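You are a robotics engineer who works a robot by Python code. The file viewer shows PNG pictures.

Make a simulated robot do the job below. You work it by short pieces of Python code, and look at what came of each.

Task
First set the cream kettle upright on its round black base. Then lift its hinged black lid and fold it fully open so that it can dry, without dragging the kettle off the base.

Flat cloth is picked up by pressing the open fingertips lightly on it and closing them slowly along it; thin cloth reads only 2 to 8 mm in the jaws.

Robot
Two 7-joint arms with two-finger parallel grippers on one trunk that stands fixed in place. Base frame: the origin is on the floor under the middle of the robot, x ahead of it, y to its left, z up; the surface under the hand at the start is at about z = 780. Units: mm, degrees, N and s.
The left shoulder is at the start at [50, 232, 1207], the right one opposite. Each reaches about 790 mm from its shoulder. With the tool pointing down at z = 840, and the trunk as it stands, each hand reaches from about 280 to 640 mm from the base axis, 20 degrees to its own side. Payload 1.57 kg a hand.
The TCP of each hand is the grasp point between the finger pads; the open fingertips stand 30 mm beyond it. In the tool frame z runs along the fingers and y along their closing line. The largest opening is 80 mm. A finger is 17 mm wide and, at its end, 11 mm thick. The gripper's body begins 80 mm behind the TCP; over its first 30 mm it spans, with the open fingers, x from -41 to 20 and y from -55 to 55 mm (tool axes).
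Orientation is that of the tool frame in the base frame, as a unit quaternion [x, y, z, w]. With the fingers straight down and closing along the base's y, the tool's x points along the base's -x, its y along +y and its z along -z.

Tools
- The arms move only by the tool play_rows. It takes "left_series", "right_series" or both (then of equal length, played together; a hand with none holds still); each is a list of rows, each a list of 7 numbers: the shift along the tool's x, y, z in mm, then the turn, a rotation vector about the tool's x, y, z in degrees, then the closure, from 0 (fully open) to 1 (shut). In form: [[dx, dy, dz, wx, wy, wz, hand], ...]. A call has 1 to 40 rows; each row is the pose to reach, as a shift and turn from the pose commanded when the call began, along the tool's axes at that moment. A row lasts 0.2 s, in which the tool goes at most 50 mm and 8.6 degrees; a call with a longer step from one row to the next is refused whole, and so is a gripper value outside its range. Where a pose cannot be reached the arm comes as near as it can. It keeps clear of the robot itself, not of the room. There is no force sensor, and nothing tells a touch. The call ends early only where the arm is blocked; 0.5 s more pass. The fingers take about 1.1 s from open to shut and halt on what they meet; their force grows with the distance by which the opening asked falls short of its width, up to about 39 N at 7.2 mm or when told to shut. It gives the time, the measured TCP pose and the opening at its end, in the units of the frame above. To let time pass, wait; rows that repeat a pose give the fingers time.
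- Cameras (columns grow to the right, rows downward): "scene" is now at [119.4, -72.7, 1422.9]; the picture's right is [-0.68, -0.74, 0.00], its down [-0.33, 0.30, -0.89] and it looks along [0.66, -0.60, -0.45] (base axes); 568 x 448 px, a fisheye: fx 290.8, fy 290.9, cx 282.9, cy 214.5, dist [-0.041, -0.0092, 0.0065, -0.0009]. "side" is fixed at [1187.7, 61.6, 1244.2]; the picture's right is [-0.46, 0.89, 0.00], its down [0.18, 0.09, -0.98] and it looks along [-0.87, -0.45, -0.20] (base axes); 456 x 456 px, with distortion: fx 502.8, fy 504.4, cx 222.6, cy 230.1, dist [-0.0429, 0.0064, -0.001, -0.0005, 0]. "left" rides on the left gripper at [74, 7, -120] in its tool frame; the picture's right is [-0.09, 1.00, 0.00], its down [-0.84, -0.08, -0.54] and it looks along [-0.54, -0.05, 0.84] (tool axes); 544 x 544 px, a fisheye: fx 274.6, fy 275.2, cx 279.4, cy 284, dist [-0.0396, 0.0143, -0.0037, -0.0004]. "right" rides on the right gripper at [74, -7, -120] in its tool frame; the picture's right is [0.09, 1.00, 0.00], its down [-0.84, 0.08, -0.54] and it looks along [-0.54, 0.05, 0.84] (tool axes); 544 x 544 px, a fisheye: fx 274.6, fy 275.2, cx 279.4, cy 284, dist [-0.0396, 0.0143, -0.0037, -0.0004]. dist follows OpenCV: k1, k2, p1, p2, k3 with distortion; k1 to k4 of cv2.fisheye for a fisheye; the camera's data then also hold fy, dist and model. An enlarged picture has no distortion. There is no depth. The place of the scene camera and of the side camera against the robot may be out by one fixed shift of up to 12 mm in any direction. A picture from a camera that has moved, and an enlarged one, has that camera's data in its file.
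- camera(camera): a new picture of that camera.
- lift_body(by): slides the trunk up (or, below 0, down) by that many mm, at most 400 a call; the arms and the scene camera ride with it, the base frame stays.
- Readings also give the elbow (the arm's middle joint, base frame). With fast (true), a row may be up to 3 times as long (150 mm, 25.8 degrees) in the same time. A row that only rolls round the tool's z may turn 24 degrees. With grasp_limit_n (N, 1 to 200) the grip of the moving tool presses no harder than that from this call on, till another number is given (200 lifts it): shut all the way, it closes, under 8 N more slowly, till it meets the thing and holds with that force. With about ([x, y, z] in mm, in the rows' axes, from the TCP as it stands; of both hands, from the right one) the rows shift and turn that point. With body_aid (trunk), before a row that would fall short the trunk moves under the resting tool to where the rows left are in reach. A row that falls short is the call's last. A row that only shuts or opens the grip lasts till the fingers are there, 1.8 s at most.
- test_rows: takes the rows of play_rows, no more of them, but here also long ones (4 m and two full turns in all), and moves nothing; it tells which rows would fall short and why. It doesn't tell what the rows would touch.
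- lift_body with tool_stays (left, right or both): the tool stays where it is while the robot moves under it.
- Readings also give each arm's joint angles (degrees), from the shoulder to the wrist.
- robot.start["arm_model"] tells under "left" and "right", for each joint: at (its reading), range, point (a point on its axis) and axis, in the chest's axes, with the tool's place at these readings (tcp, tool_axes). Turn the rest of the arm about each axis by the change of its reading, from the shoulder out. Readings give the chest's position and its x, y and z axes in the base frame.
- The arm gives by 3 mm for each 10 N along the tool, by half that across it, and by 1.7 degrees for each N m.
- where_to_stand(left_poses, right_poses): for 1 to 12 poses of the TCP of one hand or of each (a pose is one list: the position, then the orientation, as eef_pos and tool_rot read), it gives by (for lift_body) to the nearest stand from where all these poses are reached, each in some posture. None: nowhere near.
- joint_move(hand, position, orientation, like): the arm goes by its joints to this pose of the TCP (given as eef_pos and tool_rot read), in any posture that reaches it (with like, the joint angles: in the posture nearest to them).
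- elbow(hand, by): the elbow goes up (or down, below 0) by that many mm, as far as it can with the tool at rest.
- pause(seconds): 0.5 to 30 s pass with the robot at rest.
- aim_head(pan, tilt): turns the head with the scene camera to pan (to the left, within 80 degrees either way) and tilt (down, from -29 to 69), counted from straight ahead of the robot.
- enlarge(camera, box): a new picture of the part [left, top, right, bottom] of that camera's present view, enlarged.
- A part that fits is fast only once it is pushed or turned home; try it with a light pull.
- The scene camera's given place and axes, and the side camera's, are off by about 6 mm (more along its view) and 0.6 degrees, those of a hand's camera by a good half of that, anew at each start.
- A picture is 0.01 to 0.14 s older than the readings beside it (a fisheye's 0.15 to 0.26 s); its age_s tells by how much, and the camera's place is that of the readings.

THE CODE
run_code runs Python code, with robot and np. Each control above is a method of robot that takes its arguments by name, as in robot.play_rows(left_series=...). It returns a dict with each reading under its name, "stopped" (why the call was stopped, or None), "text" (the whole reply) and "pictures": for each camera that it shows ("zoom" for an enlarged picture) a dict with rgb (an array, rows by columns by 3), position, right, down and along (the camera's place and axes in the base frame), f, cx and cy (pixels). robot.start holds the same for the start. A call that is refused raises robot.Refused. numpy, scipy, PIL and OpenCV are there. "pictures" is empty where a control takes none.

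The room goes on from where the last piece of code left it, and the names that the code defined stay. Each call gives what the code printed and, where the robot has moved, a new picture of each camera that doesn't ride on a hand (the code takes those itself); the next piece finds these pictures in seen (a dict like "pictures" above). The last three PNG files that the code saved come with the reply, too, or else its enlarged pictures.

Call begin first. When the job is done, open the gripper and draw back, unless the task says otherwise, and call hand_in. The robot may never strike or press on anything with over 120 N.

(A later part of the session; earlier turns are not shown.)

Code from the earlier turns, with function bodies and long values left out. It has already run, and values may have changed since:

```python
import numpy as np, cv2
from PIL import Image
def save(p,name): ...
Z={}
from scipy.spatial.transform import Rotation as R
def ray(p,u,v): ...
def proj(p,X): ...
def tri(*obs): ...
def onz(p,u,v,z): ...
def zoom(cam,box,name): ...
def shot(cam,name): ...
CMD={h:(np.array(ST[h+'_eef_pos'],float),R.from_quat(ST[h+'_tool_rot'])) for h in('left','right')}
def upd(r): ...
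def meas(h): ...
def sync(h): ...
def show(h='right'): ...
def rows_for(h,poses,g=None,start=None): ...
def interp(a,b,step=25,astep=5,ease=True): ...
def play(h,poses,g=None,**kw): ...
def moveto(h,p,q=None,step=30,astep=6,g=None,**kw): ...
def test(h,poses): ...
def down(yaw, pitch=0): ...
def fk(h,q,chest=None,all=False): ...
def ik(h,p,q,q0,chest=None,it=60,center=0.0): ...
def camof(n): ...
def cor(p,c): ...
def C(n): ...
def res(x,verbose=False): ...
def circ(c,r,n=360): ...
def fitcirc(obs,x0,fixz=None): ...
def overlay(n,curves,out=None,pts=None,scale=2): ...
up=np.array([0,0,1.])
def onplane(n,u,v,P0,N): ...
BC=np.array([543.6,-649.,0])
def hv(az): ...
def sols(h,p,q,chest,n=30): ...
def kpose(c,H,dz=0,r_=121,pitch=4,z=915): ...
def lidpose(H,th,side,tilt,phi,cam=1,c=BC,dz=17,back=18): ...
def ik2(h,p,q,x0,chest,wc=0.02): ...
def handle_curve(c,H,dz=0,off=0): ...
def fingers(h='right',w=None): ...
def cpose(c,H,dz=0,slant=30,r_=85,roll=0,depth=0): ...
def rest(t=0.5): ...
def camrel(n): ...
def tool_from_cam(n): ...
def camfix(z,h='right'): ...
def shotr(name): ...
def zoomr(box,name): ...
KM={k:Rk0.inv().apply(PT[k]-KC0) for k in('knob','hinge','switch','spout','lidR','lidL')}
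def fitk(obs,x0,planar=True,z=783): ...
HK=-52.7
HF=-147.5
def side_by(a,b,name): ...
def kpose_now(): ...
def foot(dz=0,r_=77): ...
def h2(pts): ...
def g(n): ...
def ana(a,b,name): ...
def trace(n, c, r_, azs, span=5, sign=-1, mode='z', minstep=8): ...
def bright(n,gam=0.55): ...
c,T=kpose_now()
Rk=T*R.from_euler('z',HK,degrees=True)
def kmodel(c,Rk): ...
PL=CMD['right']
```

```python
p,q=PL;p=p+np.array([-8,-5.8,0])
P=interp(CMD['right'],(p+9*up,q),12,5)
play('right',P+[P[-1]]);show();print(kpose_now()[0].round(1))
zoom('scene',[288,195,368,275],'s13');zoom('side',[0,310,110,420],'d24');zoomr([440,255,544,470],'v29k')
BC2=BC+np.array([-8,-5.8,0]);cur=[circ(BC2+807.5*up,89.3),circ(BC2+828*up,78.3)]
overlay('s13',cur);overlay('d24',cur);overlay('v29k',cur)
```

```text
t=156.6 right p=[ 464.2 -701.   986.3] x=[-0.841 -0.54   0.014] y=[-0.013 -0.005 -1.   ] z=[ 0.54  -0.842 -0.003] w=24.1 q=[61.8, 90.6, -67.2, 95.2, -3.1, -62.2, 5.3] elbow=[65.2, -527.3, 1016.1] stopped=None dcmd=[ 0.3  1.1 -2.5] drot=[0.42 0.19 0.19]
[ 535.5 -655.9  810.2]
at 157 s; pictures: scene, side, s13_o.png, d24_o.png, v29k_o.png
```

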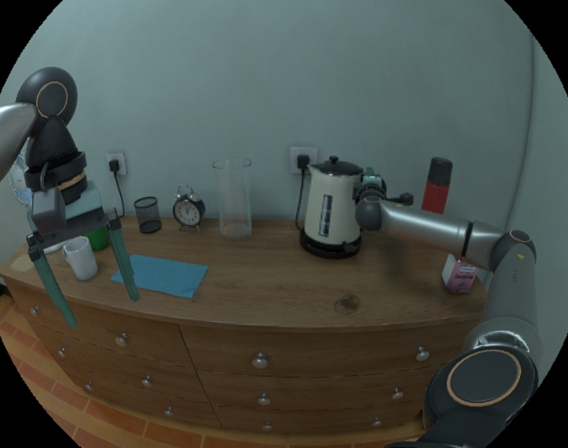

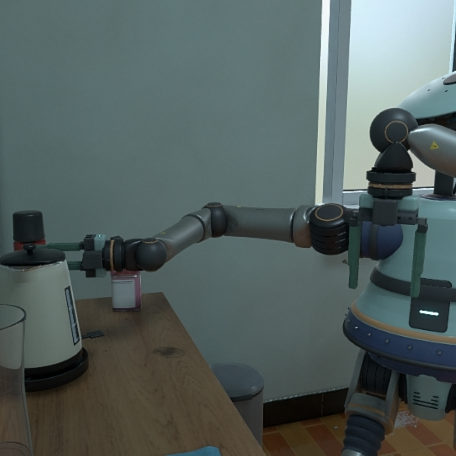

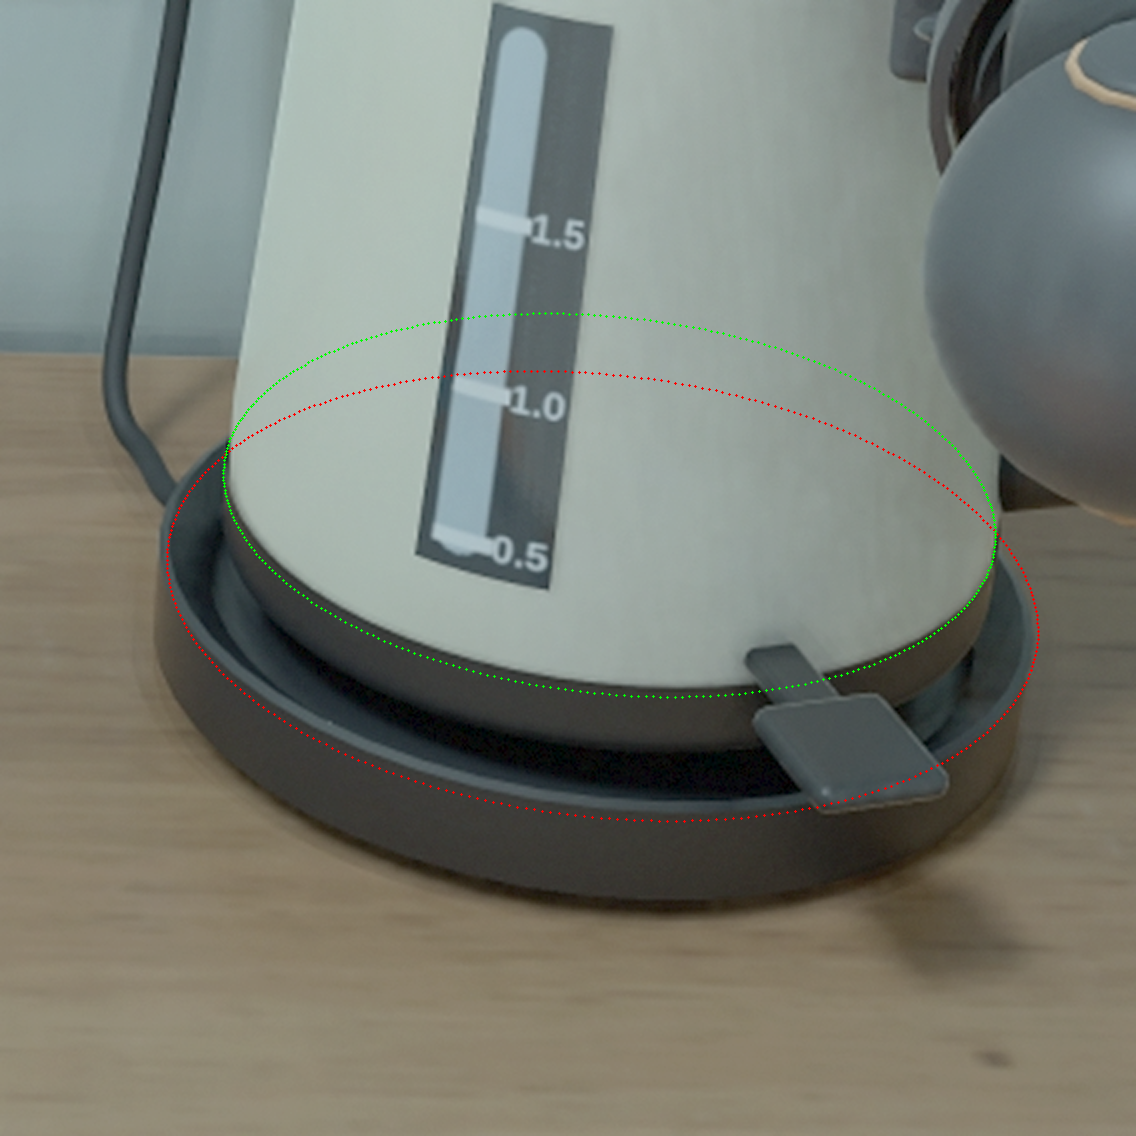

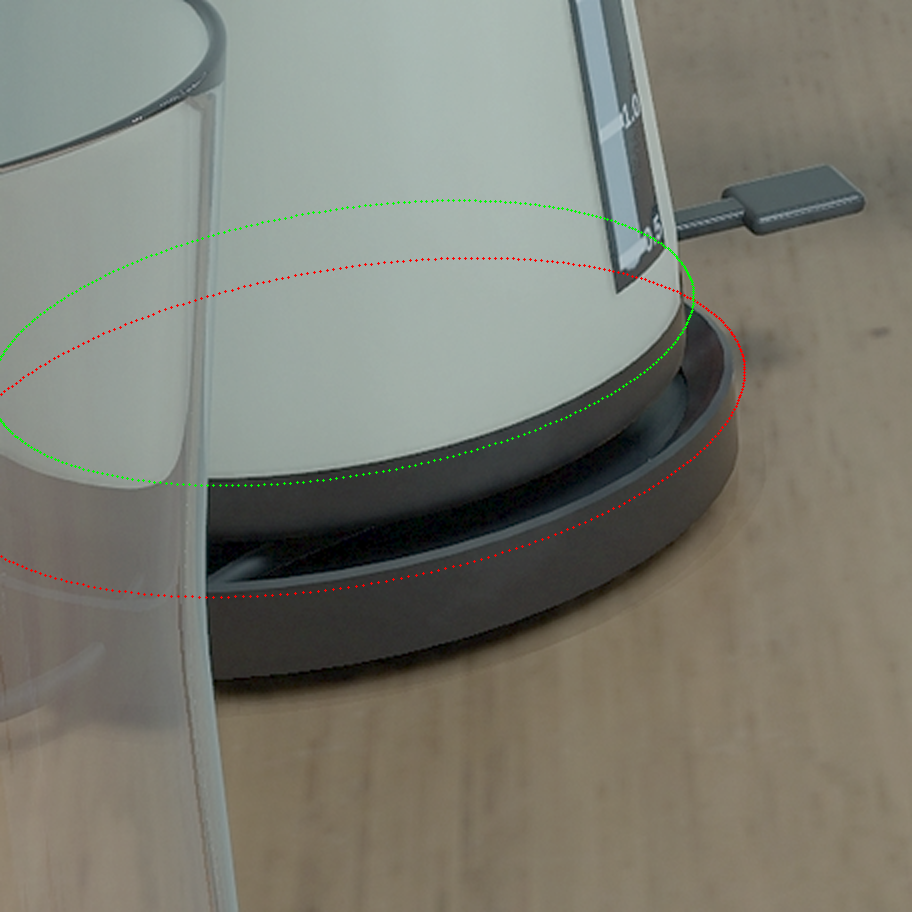

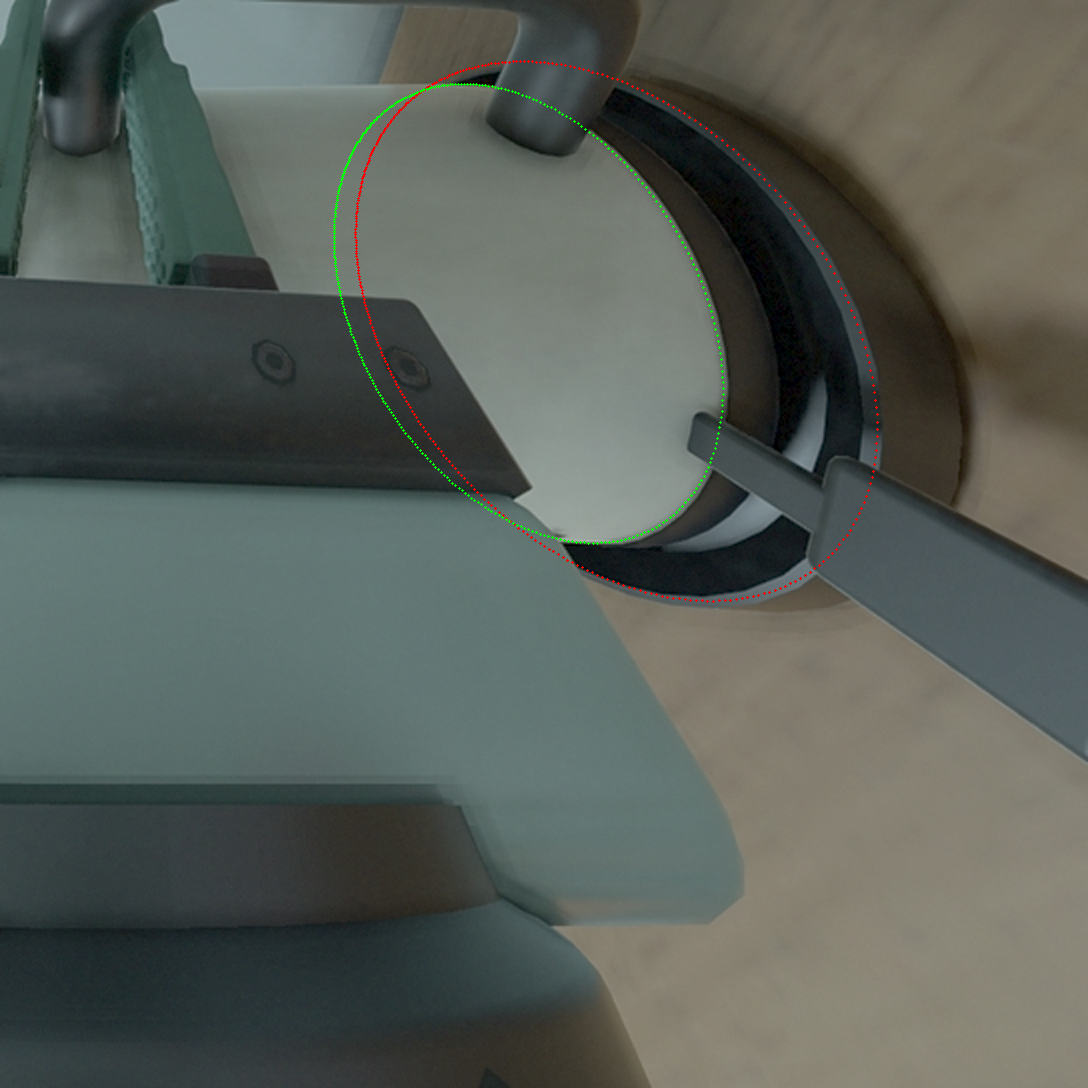

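```python
p,q=CMD['right'];p=p+np.array([0.5,1.7,0])
for i,dz in enumerate((6,10,13)):
    P=interp(CMD['right'],(p-dz*up,q),2,5);play('right',P+[P[-1]]);show();print('   foot',kpose_now()[0].round(1))
    zoom('scene',[288,195,368,275],'s14_%d'%i);zoom('side',[0,310,110,420],'d25_%d'%i)
Image.fromarray(np.vstack([cv2.resize(bright(n)[210:480,40:540],None,fx=1.3,fy=1.3,interpolation=cv2.INTER_CUBIC) for n in('s13','s14_0','s14_1','s14_2')])).save('a1.png')
Image.fromarray(np.vstack([cv2.resize(bright(n)[100:370,0:456],None,fx=1.3,fy=1.3,interpolation=cv2.INTER_CUBIC) for n in('d24','d25_0','d25_1','d25_2')])).save('a2.png')
```

```text
t=157.9 right p=[ 465.3 -700.6  980.9] x=[-0.843 -0.539  0.007] y=[-0.007 -0.002 -1.   ] z=[ 0.539 -0.843 -0.002] w=24.3 q=[61.2, 90.4, -67.6, 95.3, -3.7, -62.6, 6.8] elbow=[65.0, -527.6, 1013.1] stopped=None dcmd=[ 0.9 -0.2 -1.9] drot=[ 0.61 -0.17  0.09]
   foot [ 537.8 -655.   805.4]
t=159.4 right p=[ 465.6 -699.5  978.7] x=[-0.843 -0.538  0.007] y=[-0.009  0.    -1.   ] z=[ 0.537 -0.843 -0.005] w=23.9 q=[60.9, 90.4, -67.8, 95.2, -3.9, -62.4, 7.4] elbow=[65.0, -527.6, 1013.1] stopped=None dcmd=[ 1.2  0.9 -0.1] drot=[ 0.74 -0.05  0.01]
   foot [ 537.8 -653.6  803.2]
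t=160.3 right p=[ 465.  -699.   977.7] x=[-0.842 -0.54   0.005] y=[-0.006 -0.    -1.   ] z=[ 0.54  -0.842 -0.003] w=23.9 q=[60.7, 90.4, -67.9, 95.2, -4.2, -62.5, 7.8] elbow=[65.0, -527.6, 1013.1] stopped=None dcmd=[0.6 1.4 1.9] drot=[ 0.71 -0.23  0.19]
   foot [ 537.6 -653.   802.4]
at 160 s; pictures: scene, side, d25_2.png, a1.png, a2.png
```

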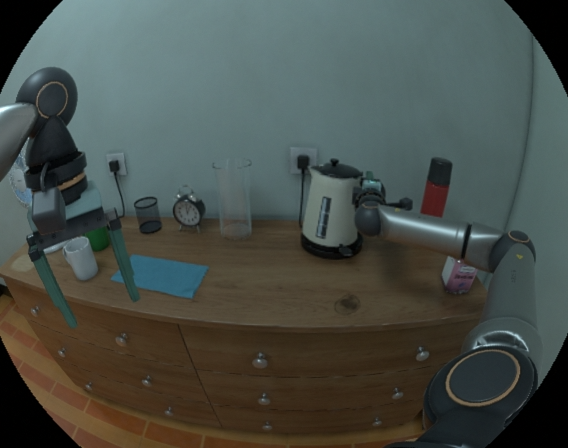

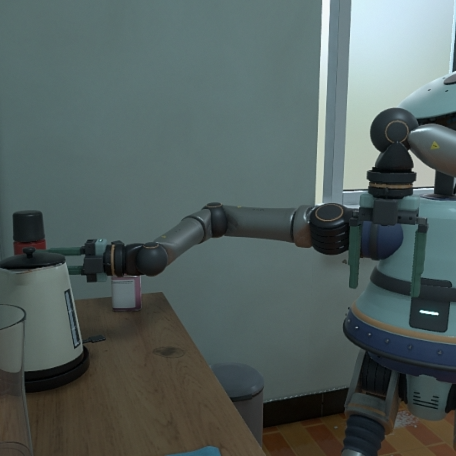

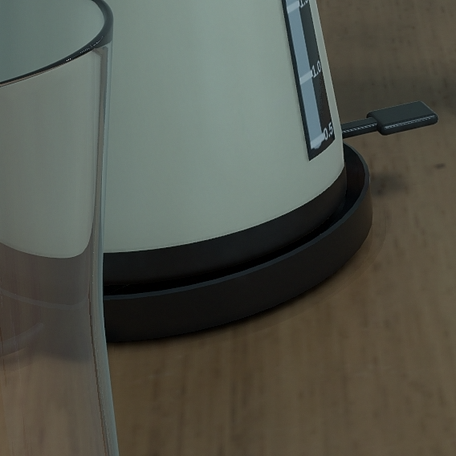

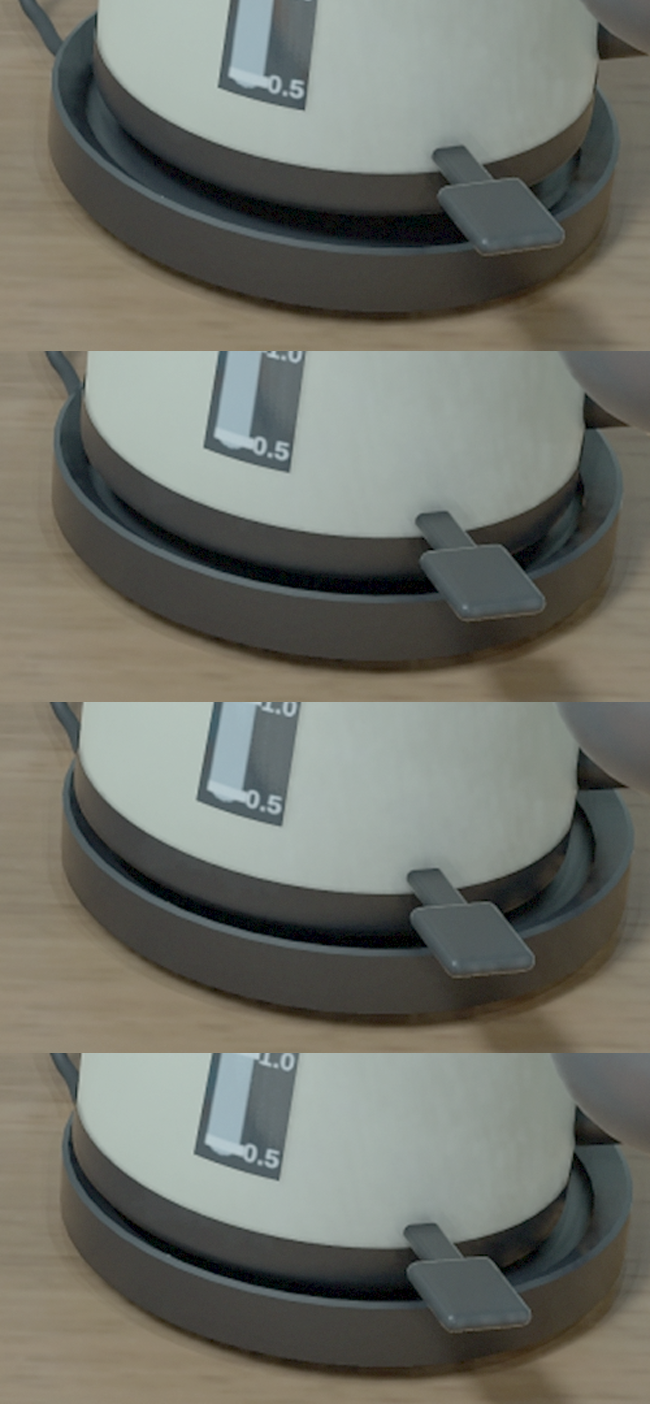

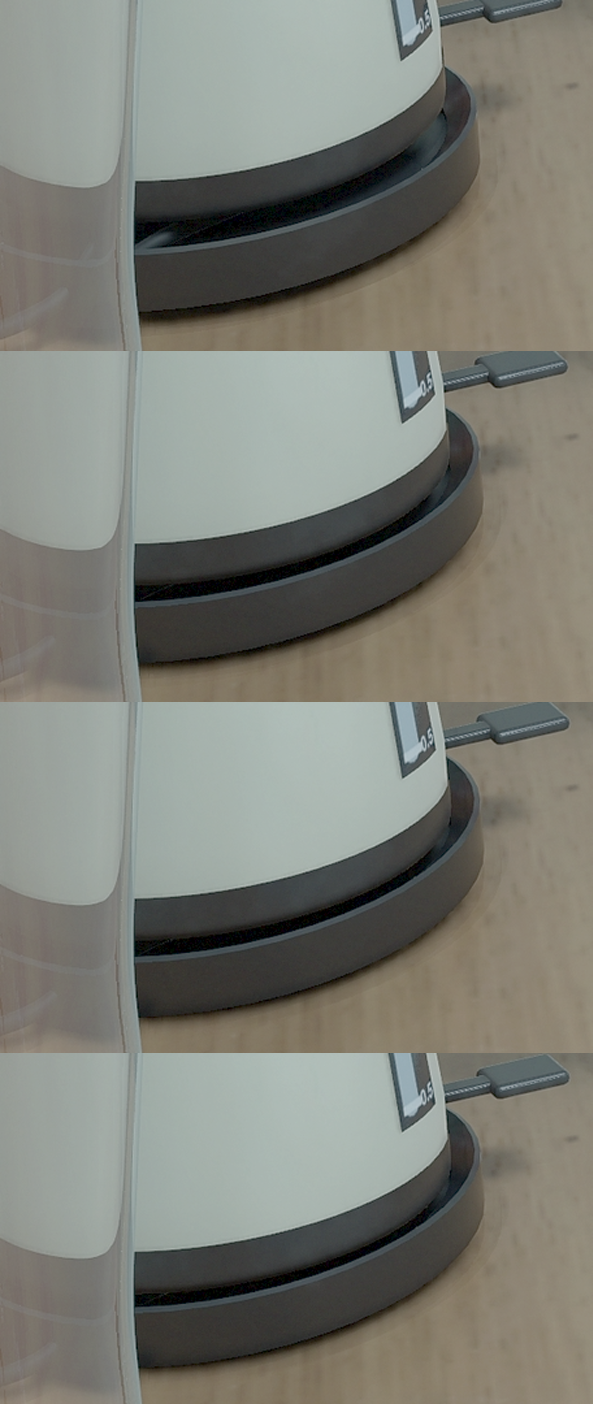

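```python
zoom('scene',[288,205,328,245],'s15');zoom('side',[0,345,76,421],'d26')
def enh(n,size=800,crop=None):
    im=Z[n]['rgb'].astype(float)
    if crop: im=im[crop[1]:crop[3],crop[0]:crop[2]]
    lo,hi=np.percentile(im,1),np.percentile(im,85);im=np.clip((im-lo)/(hi-lo),0,1)**0.7*255
    return cv2.resize(im.astype(np.uint8),(size,size),interpolation=cv2.INTER_CUBIC)
Image.fromarray(enh('s15',900,(60,150,400,490))).save('a1.png');Image.fromarray(enh('d26',900,(0,90,300,390))).save('a2.png')
Image.fromarray(np.hstack([enh('d2',600,(0,160,200,360)),enh('d23',600,(0,160,200,360))])).save('a3.png')
```

```text
at 160 s; pictures: a1.png, a2.png, a3.png
```

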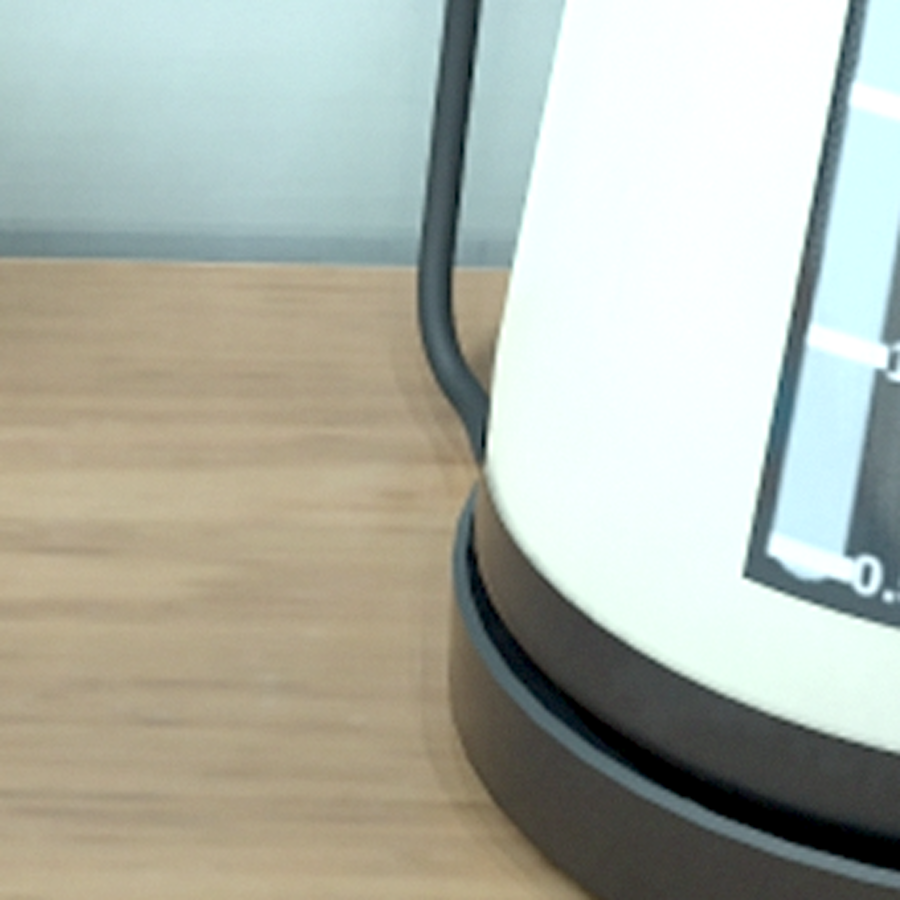

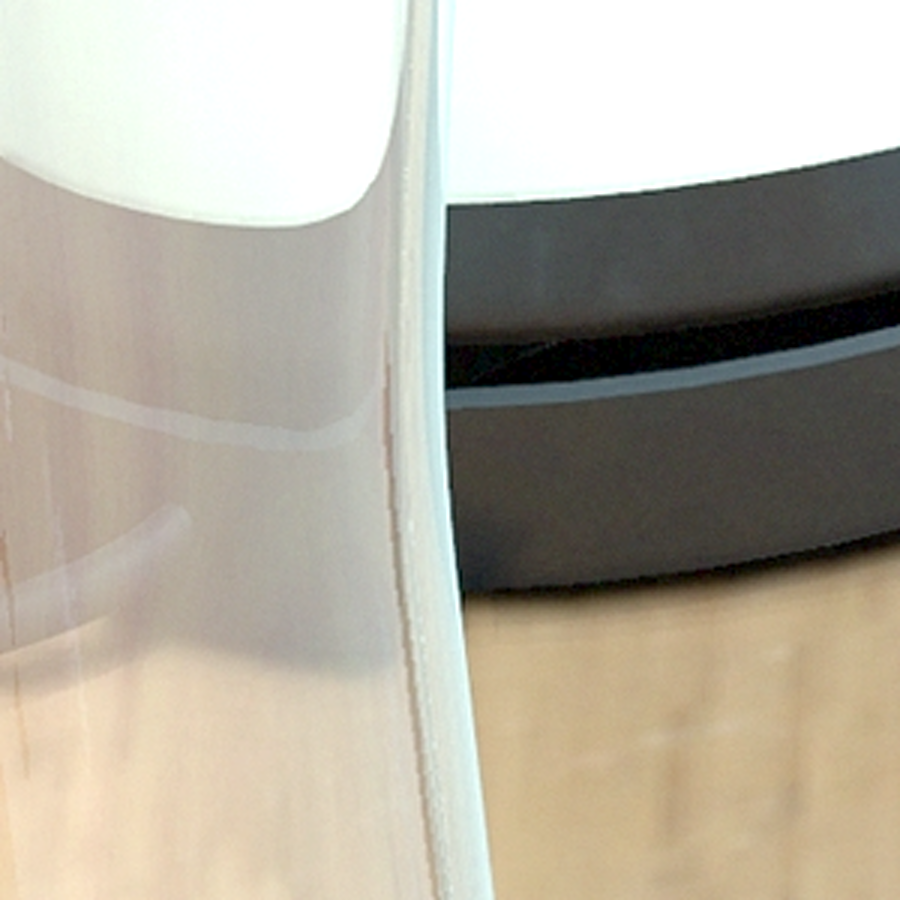

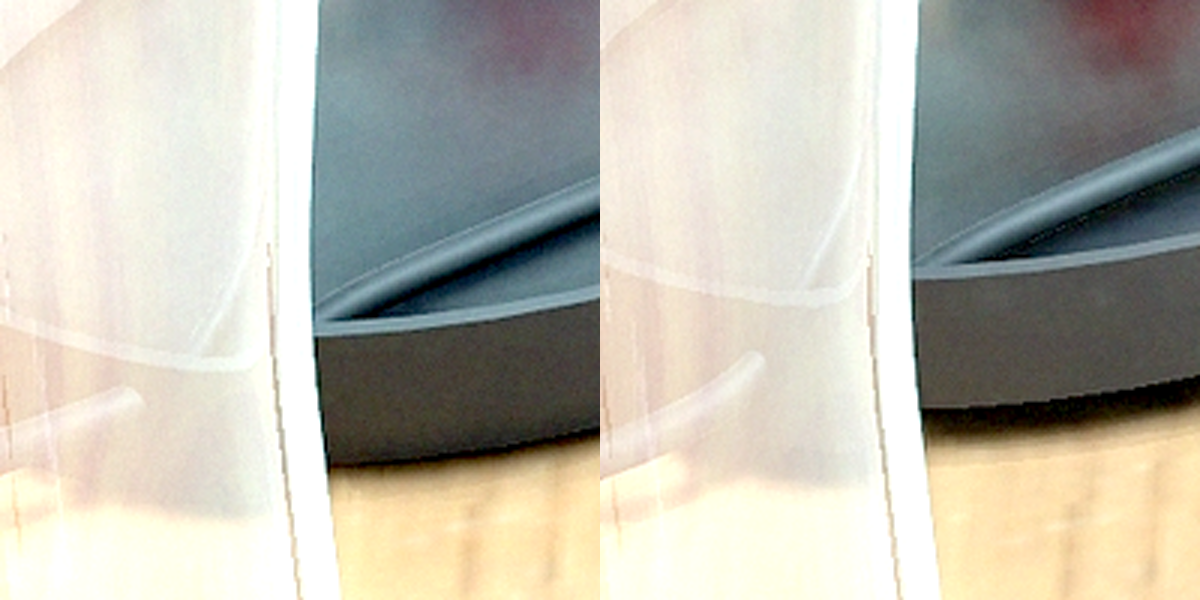

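```python
p,q=CMD['right'];p1=p+11*up;p2=p1+np.array([-5.1,-7.9,0])
play('right',[(p+5*up,q),(p1,q),((p1+p2)/2,q),(p2,q),(p2,q)]);show();print('   foot',kpose_now()[0].round(1))
zoom('scene',[288,195,368,275],'s16');zoom('side',[0,310,110,420],'d27');zoomr([440,255,544,470],'v30k');zoom('side',[0,240,160,400],'d28');zoom('scene',[285,145,385,265],'s17')
BC2=BC+np.array([-11,-8,0]);cur=[circ(BC2+807.5*up,89.3),circ(BC2+828*up,78.3)]
overlay('s16',cur);overlay('d27',cur)
c,T=kpose_now();Rk=T*R.from_euler('z',HK,degrees=True);overlay('s17',kmodel(c,Rk))
```

```text
t=161.4 right p=[ 459.7 -707.4  984.8] x=[-0.842 -0.539  0.015] y=[-0.015 -0.006 -1.   ] z=[ 0.539 -0.842 -0.003] w=23.9 q=[60.9, 91.7, -67.3, 95.1, -3.4, -61.1, 6.5] elbow=[63.6, -526.4, 1018.7] stopped=None dcmd=[ 0.4  0.9 -2. ] drot=[0.39 0.27 0.11]
   foot [ 530.8 -662.5  808.6]
at 162 s; pictures: scene, side, s16_o.png, d27_o.png, s17_o.png
```

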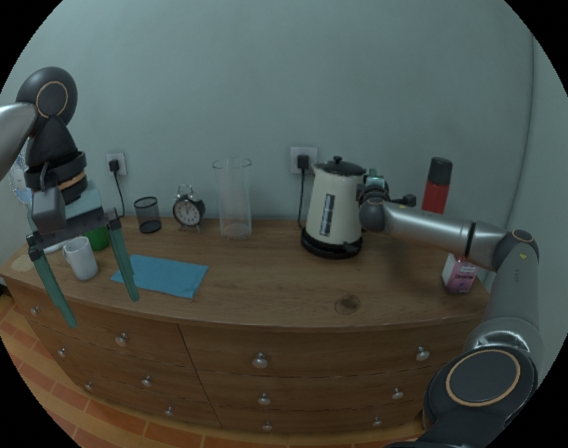

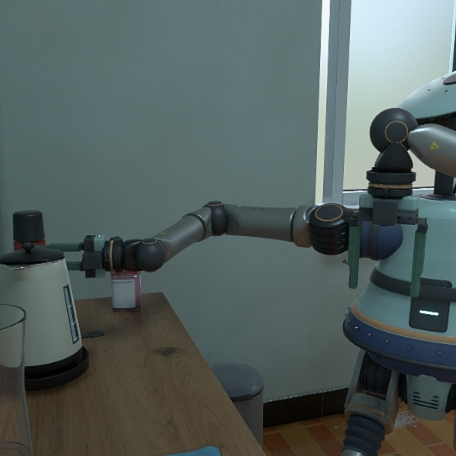

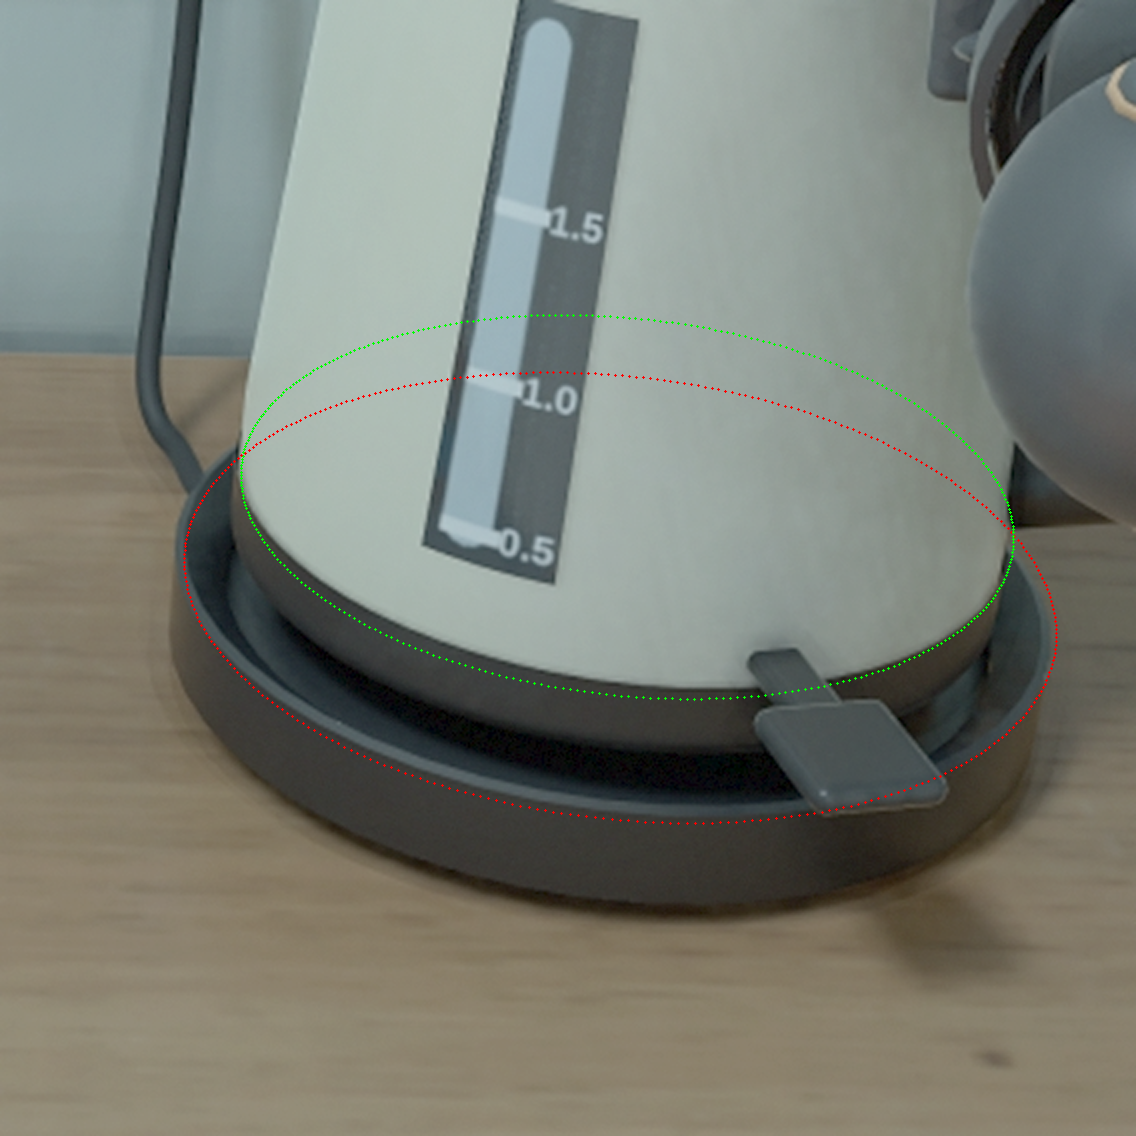

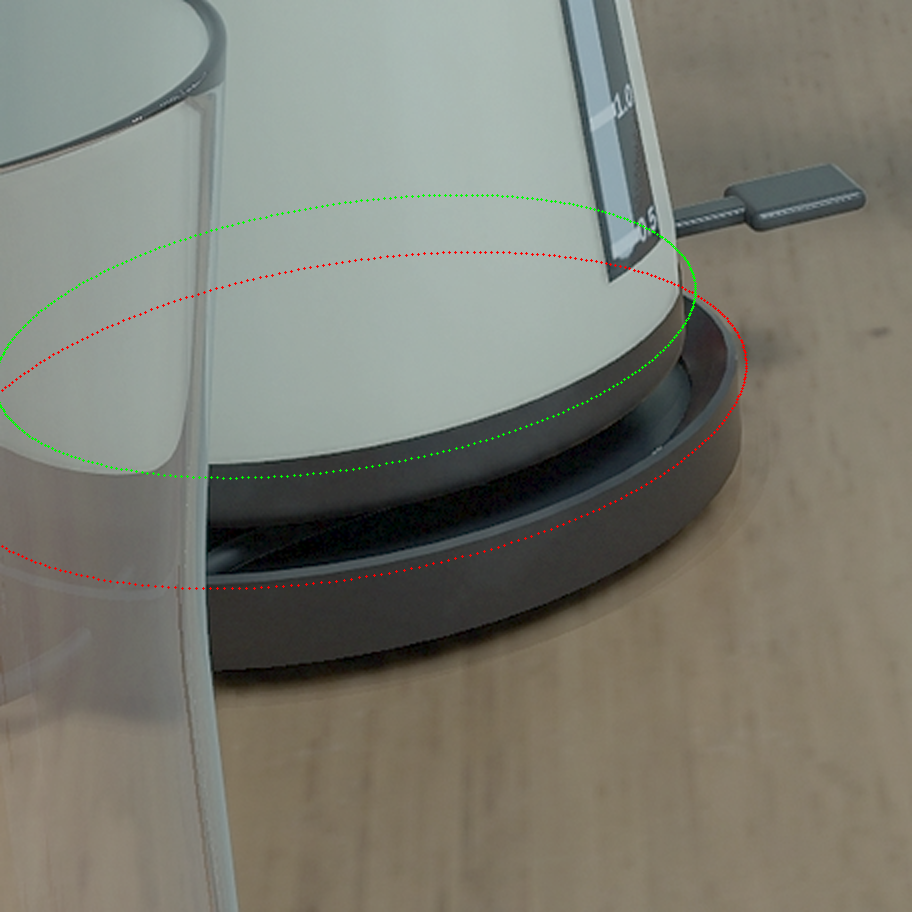

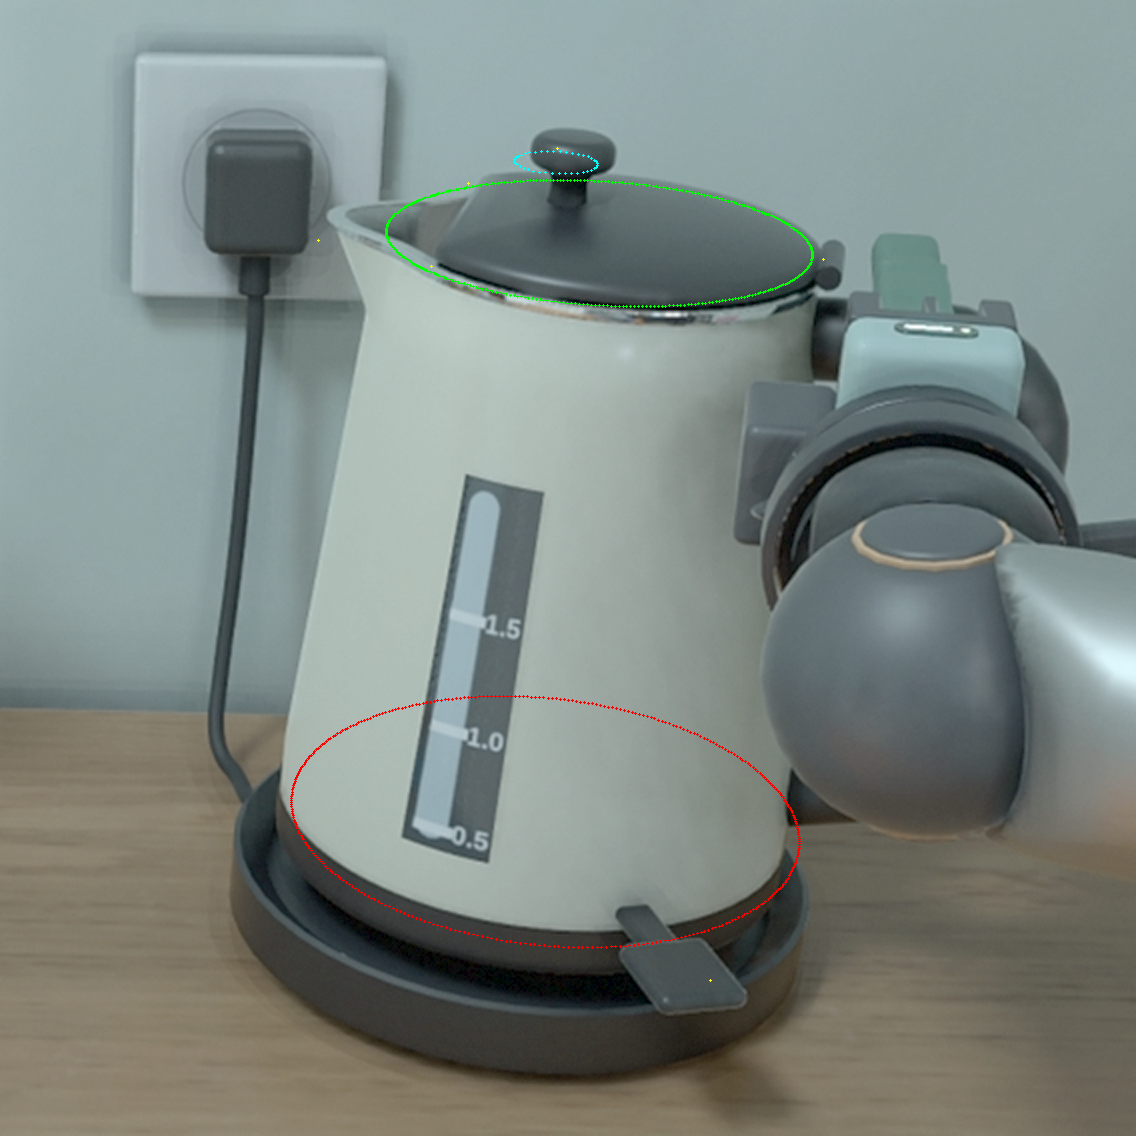

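```python
hF=hv(HF);sF=np.cross(up,hF)
p,q=CMD['right'];p=p+np.array([-0.8,1.0,0])
heel=p+(78-85-177*np.sin(np.radians(2)))*hF-177.5*up
def about(pose,pt,axis,deg):
    Rr=R.from_rotvec(axis*np.radians(deg));return pt+Rr.apply(pose[0]-pt),Rr*pose[1]
P=[about((p,q),heel,sF,a) for a in (0.9,1.8,2.7,3.5)];p,q=P[-1]
P+=[(p-dz*up,q) for dz in (2,4,6,8,8)]
play('right',P);show()
zoom('scene',[288,195,368,275],'s18_0');zoom('side',[0,310,110,420],'d29_0');zoomr([440,255,544,470],'v31_0')
for i,dz in enumerate((11,13.5)):
    play('right',[(p-dz*up,q)]*2);show()
    zoom('scene',[288,195,368,275],'s18_%d'%(i+1));zoom('side',[0,310,110,420],'d29_%d'%(i+1));zoomr([440,255,544,470],'v31_%d'%(i+1))
def stack(ns,crop,name,f=1.3): Image.fromarray(np.vstack([cv2.resize(bright(n)[crop[1]:crop[3],crop[0]:crop[2]],None,fx=f,fy=f,interpolation=cv2.INTER_CUBIC) for n in ns])).save(name)
stack(('s16','s18_0','s18_1','s18_2'),(40,210,568,480),'a1.png');stack(('d27','d29_0','d29_1','d29_2'),(0,100,456,370),'a2.png');stack(('v31_0','v31_1','v31_2'),(180,10,520,330),'a3.png')
```

```text
t=163.5 right p=[ 451.  -711.6  977.7] x=[-0.841 -0.54  -0.047] y=[ 0.04   0.025 -0.999] z=[ 0.54  -0.842  0.001] w=23.9 q=[59.7, 93.3, -68.5, 95.6, -4.5, -60.3, 13.0] elbow=[54.0, -527.0, 1019.9] stopped=None dcmd=[1.6 1.5 0. ] drot=[0.26 0.1  0.21]
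t=164.1 right p=[ 450.6 -711.1  974.5] x=[-0.839 -0.542 -0.047] y=[ 0.04   0.024 -0.999] z=[ 0.543 -0.84   0.002] w=23.9 q=[59.3, 93.3, -68.8, 95.6, -4.9, -60.4, 13.7] elbow=[54.0, -527.0, 1019.9] stopped=None dcmd=[ 1.2  2.  -0.2] drot=[0.18 0.08 0.38]
t=164.6 right p=[ 449.2 -711.5  972.5] x=[-0.841 -0.538 -0.05 ] y=[ 0.045  0.023 -0.999] z=[ 0.539 -0.842  0.004] w=23.9 q=[59.1, 93.3, -68.9, 95.7, -5.3, -60.4, 14.4] elbow=[54.0, -527.0, 1019.9] stopped=None dcmd=[-0.2  1.6  0.3] drot=[ 0.17 -0.18  0.13]
at 165 s; pictures: scene, side, a1.png, a2.png, a3.png
```

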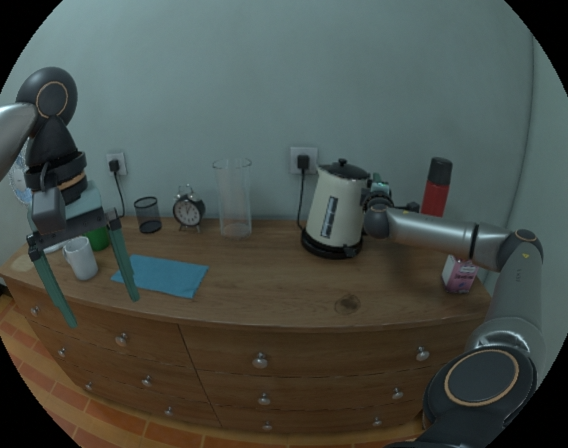

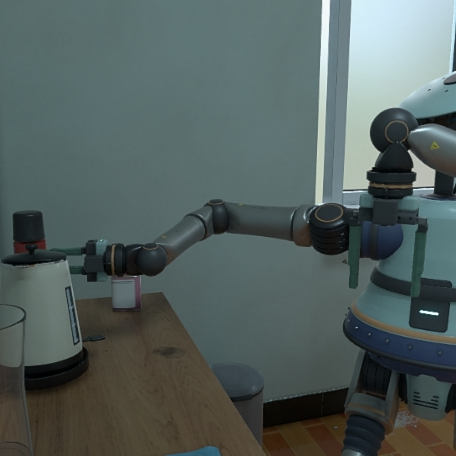

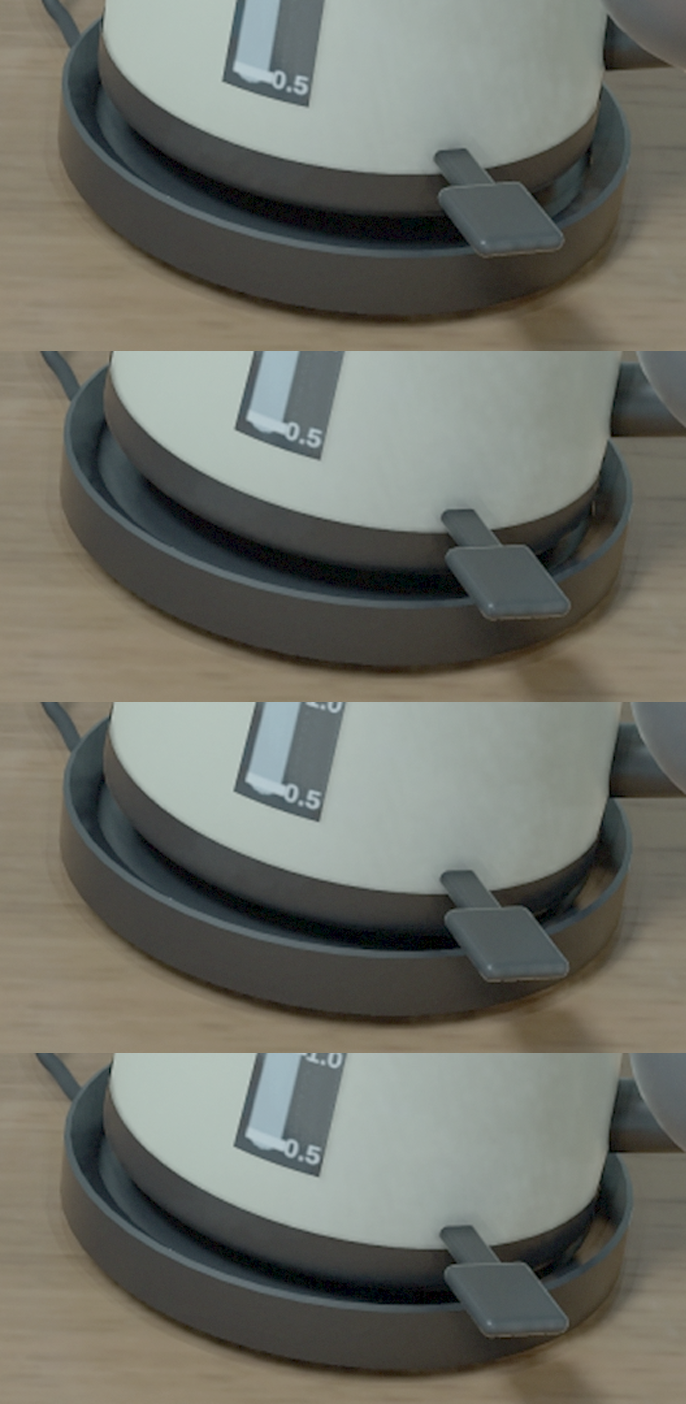

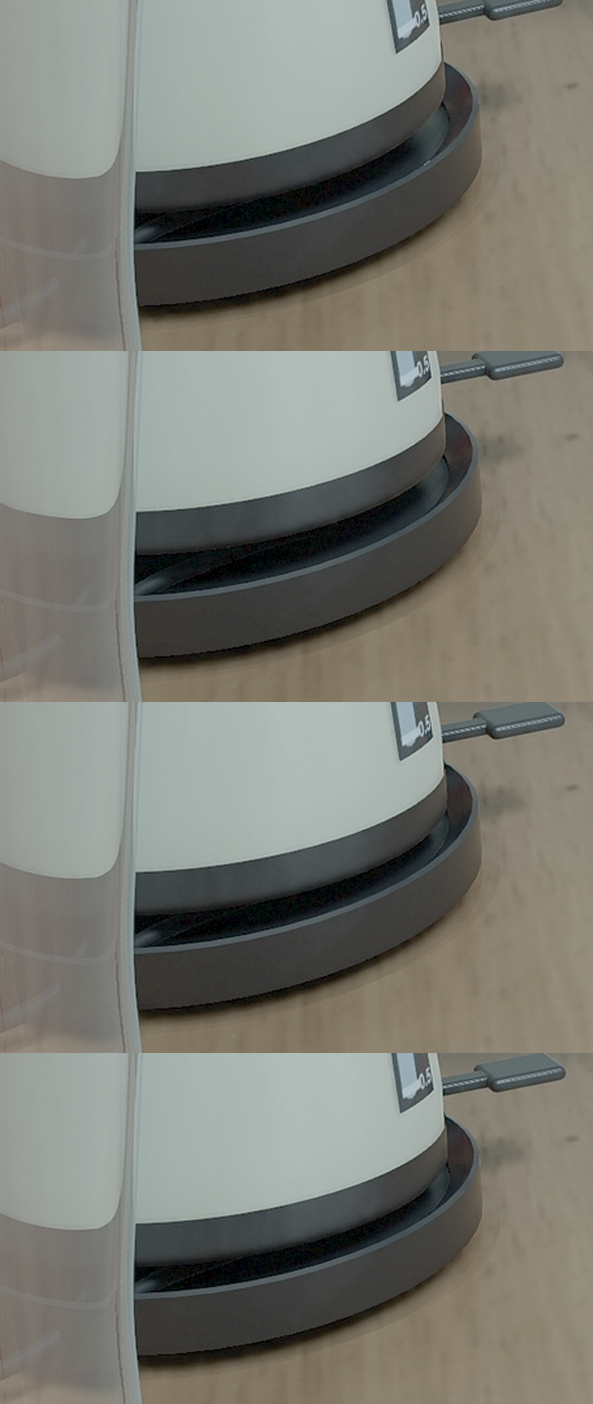

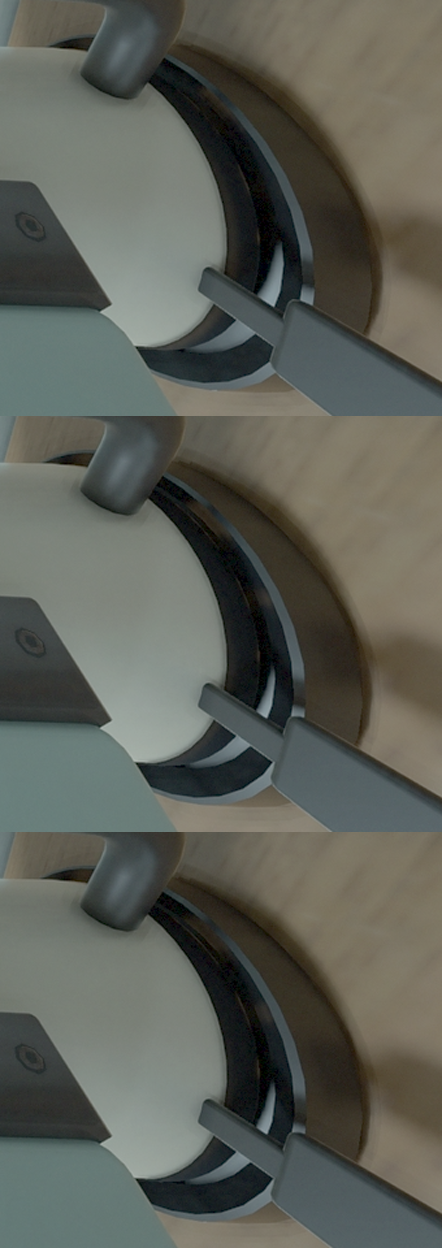

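```python
p,q=CMD['right'];p=p-1.5*up;heel2=heel-13.5*up
play('right',[(p,q)]);show()
for i,a in enumerate(((1,2,2.5),(3.2,3.9),(4.6,5.2))):
    P=[about((p,q),heel2,sF,-x) for x in a];play('right',P+[P[-1]]);show()
    zoom('scene',[288,195,368,275],'s19_%d'%i);zoom('side',[0,310,110,420],'d30_%d'%i)
stack(('s18_2','s19_0','s19_1','s19_2'),(40,210,568,480),'a1.png');stack(('d29_2','d30_0','d30_1','d30_2'),(0,100,456,370),'a2.png')
```

```text
t=165.1 right p=[ 449.4 -710.9  972.9] x=[-0.841 -0.539 -0.052] y=[ 0.049  0.02  -0.999] z=[ 0.539 -0.842  0.009] w=23.9 q=[59.0, 93.4, -69.1, 95.8, -5.7, -60.5, 15.1] elbow=[54.0, -527.0, 1019.9] stopped=None dcmd=[-0.   2.2  2.2] drot=[-0.01 -0.4   0.14]
t=166.0 right p=[ 454.7 -707.4  975. ] x=[-0.844 -0.536 -0.016] y=[ 0.014  0.007 -1.   ] z=[ 0.536 -0.844  0.002] w=23.8 q=[59.4, 92.2, -68.3, 95.4, -4.8, -61.2, 11.4] elbow=[59.8, -526.6, 1018.4] stopped=None dcmd=[-1.2  1.6  3.4] drot=[ 0.59 -0.53 -0.06]
t=166.7 right p=[ 458.4 -707.1  974.6] x=[-0.843 -0.537  0.004] y=[-0.002 -0.004 -1.   ] z=[ 0.538 -0.843  0.002] w=23.8 q=[59.5, 91.6, -67.9, 95.1, -4.6, -61.5, 9.5] elbow=[62.2, -525.2, 1016.2] stopped=None dcmd=[-1.1 -0.5  2.7] drot=[ 0.73 -0.79  0.01]
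t=167.7 right p=[ 462.3 -703.5  975.6] x=[-0.845 -0.535  0.022] y=[-0.016 -0.016 -1.   ] z=[ 0.535 -0.845  0.005] w=23.8 q=[59.6, 90.5, -67.7, 94.7, -5.1, -62.3, 8.1] elbow=[64.5, -524.5, 1013.1] stopped=None dcmd=[-0.6  1.   3.5] drot=[ 0.69 -1.09 -0.14]
at 168 s; pictures: scene, side, d30_2.png, a1.png, a2.png
```

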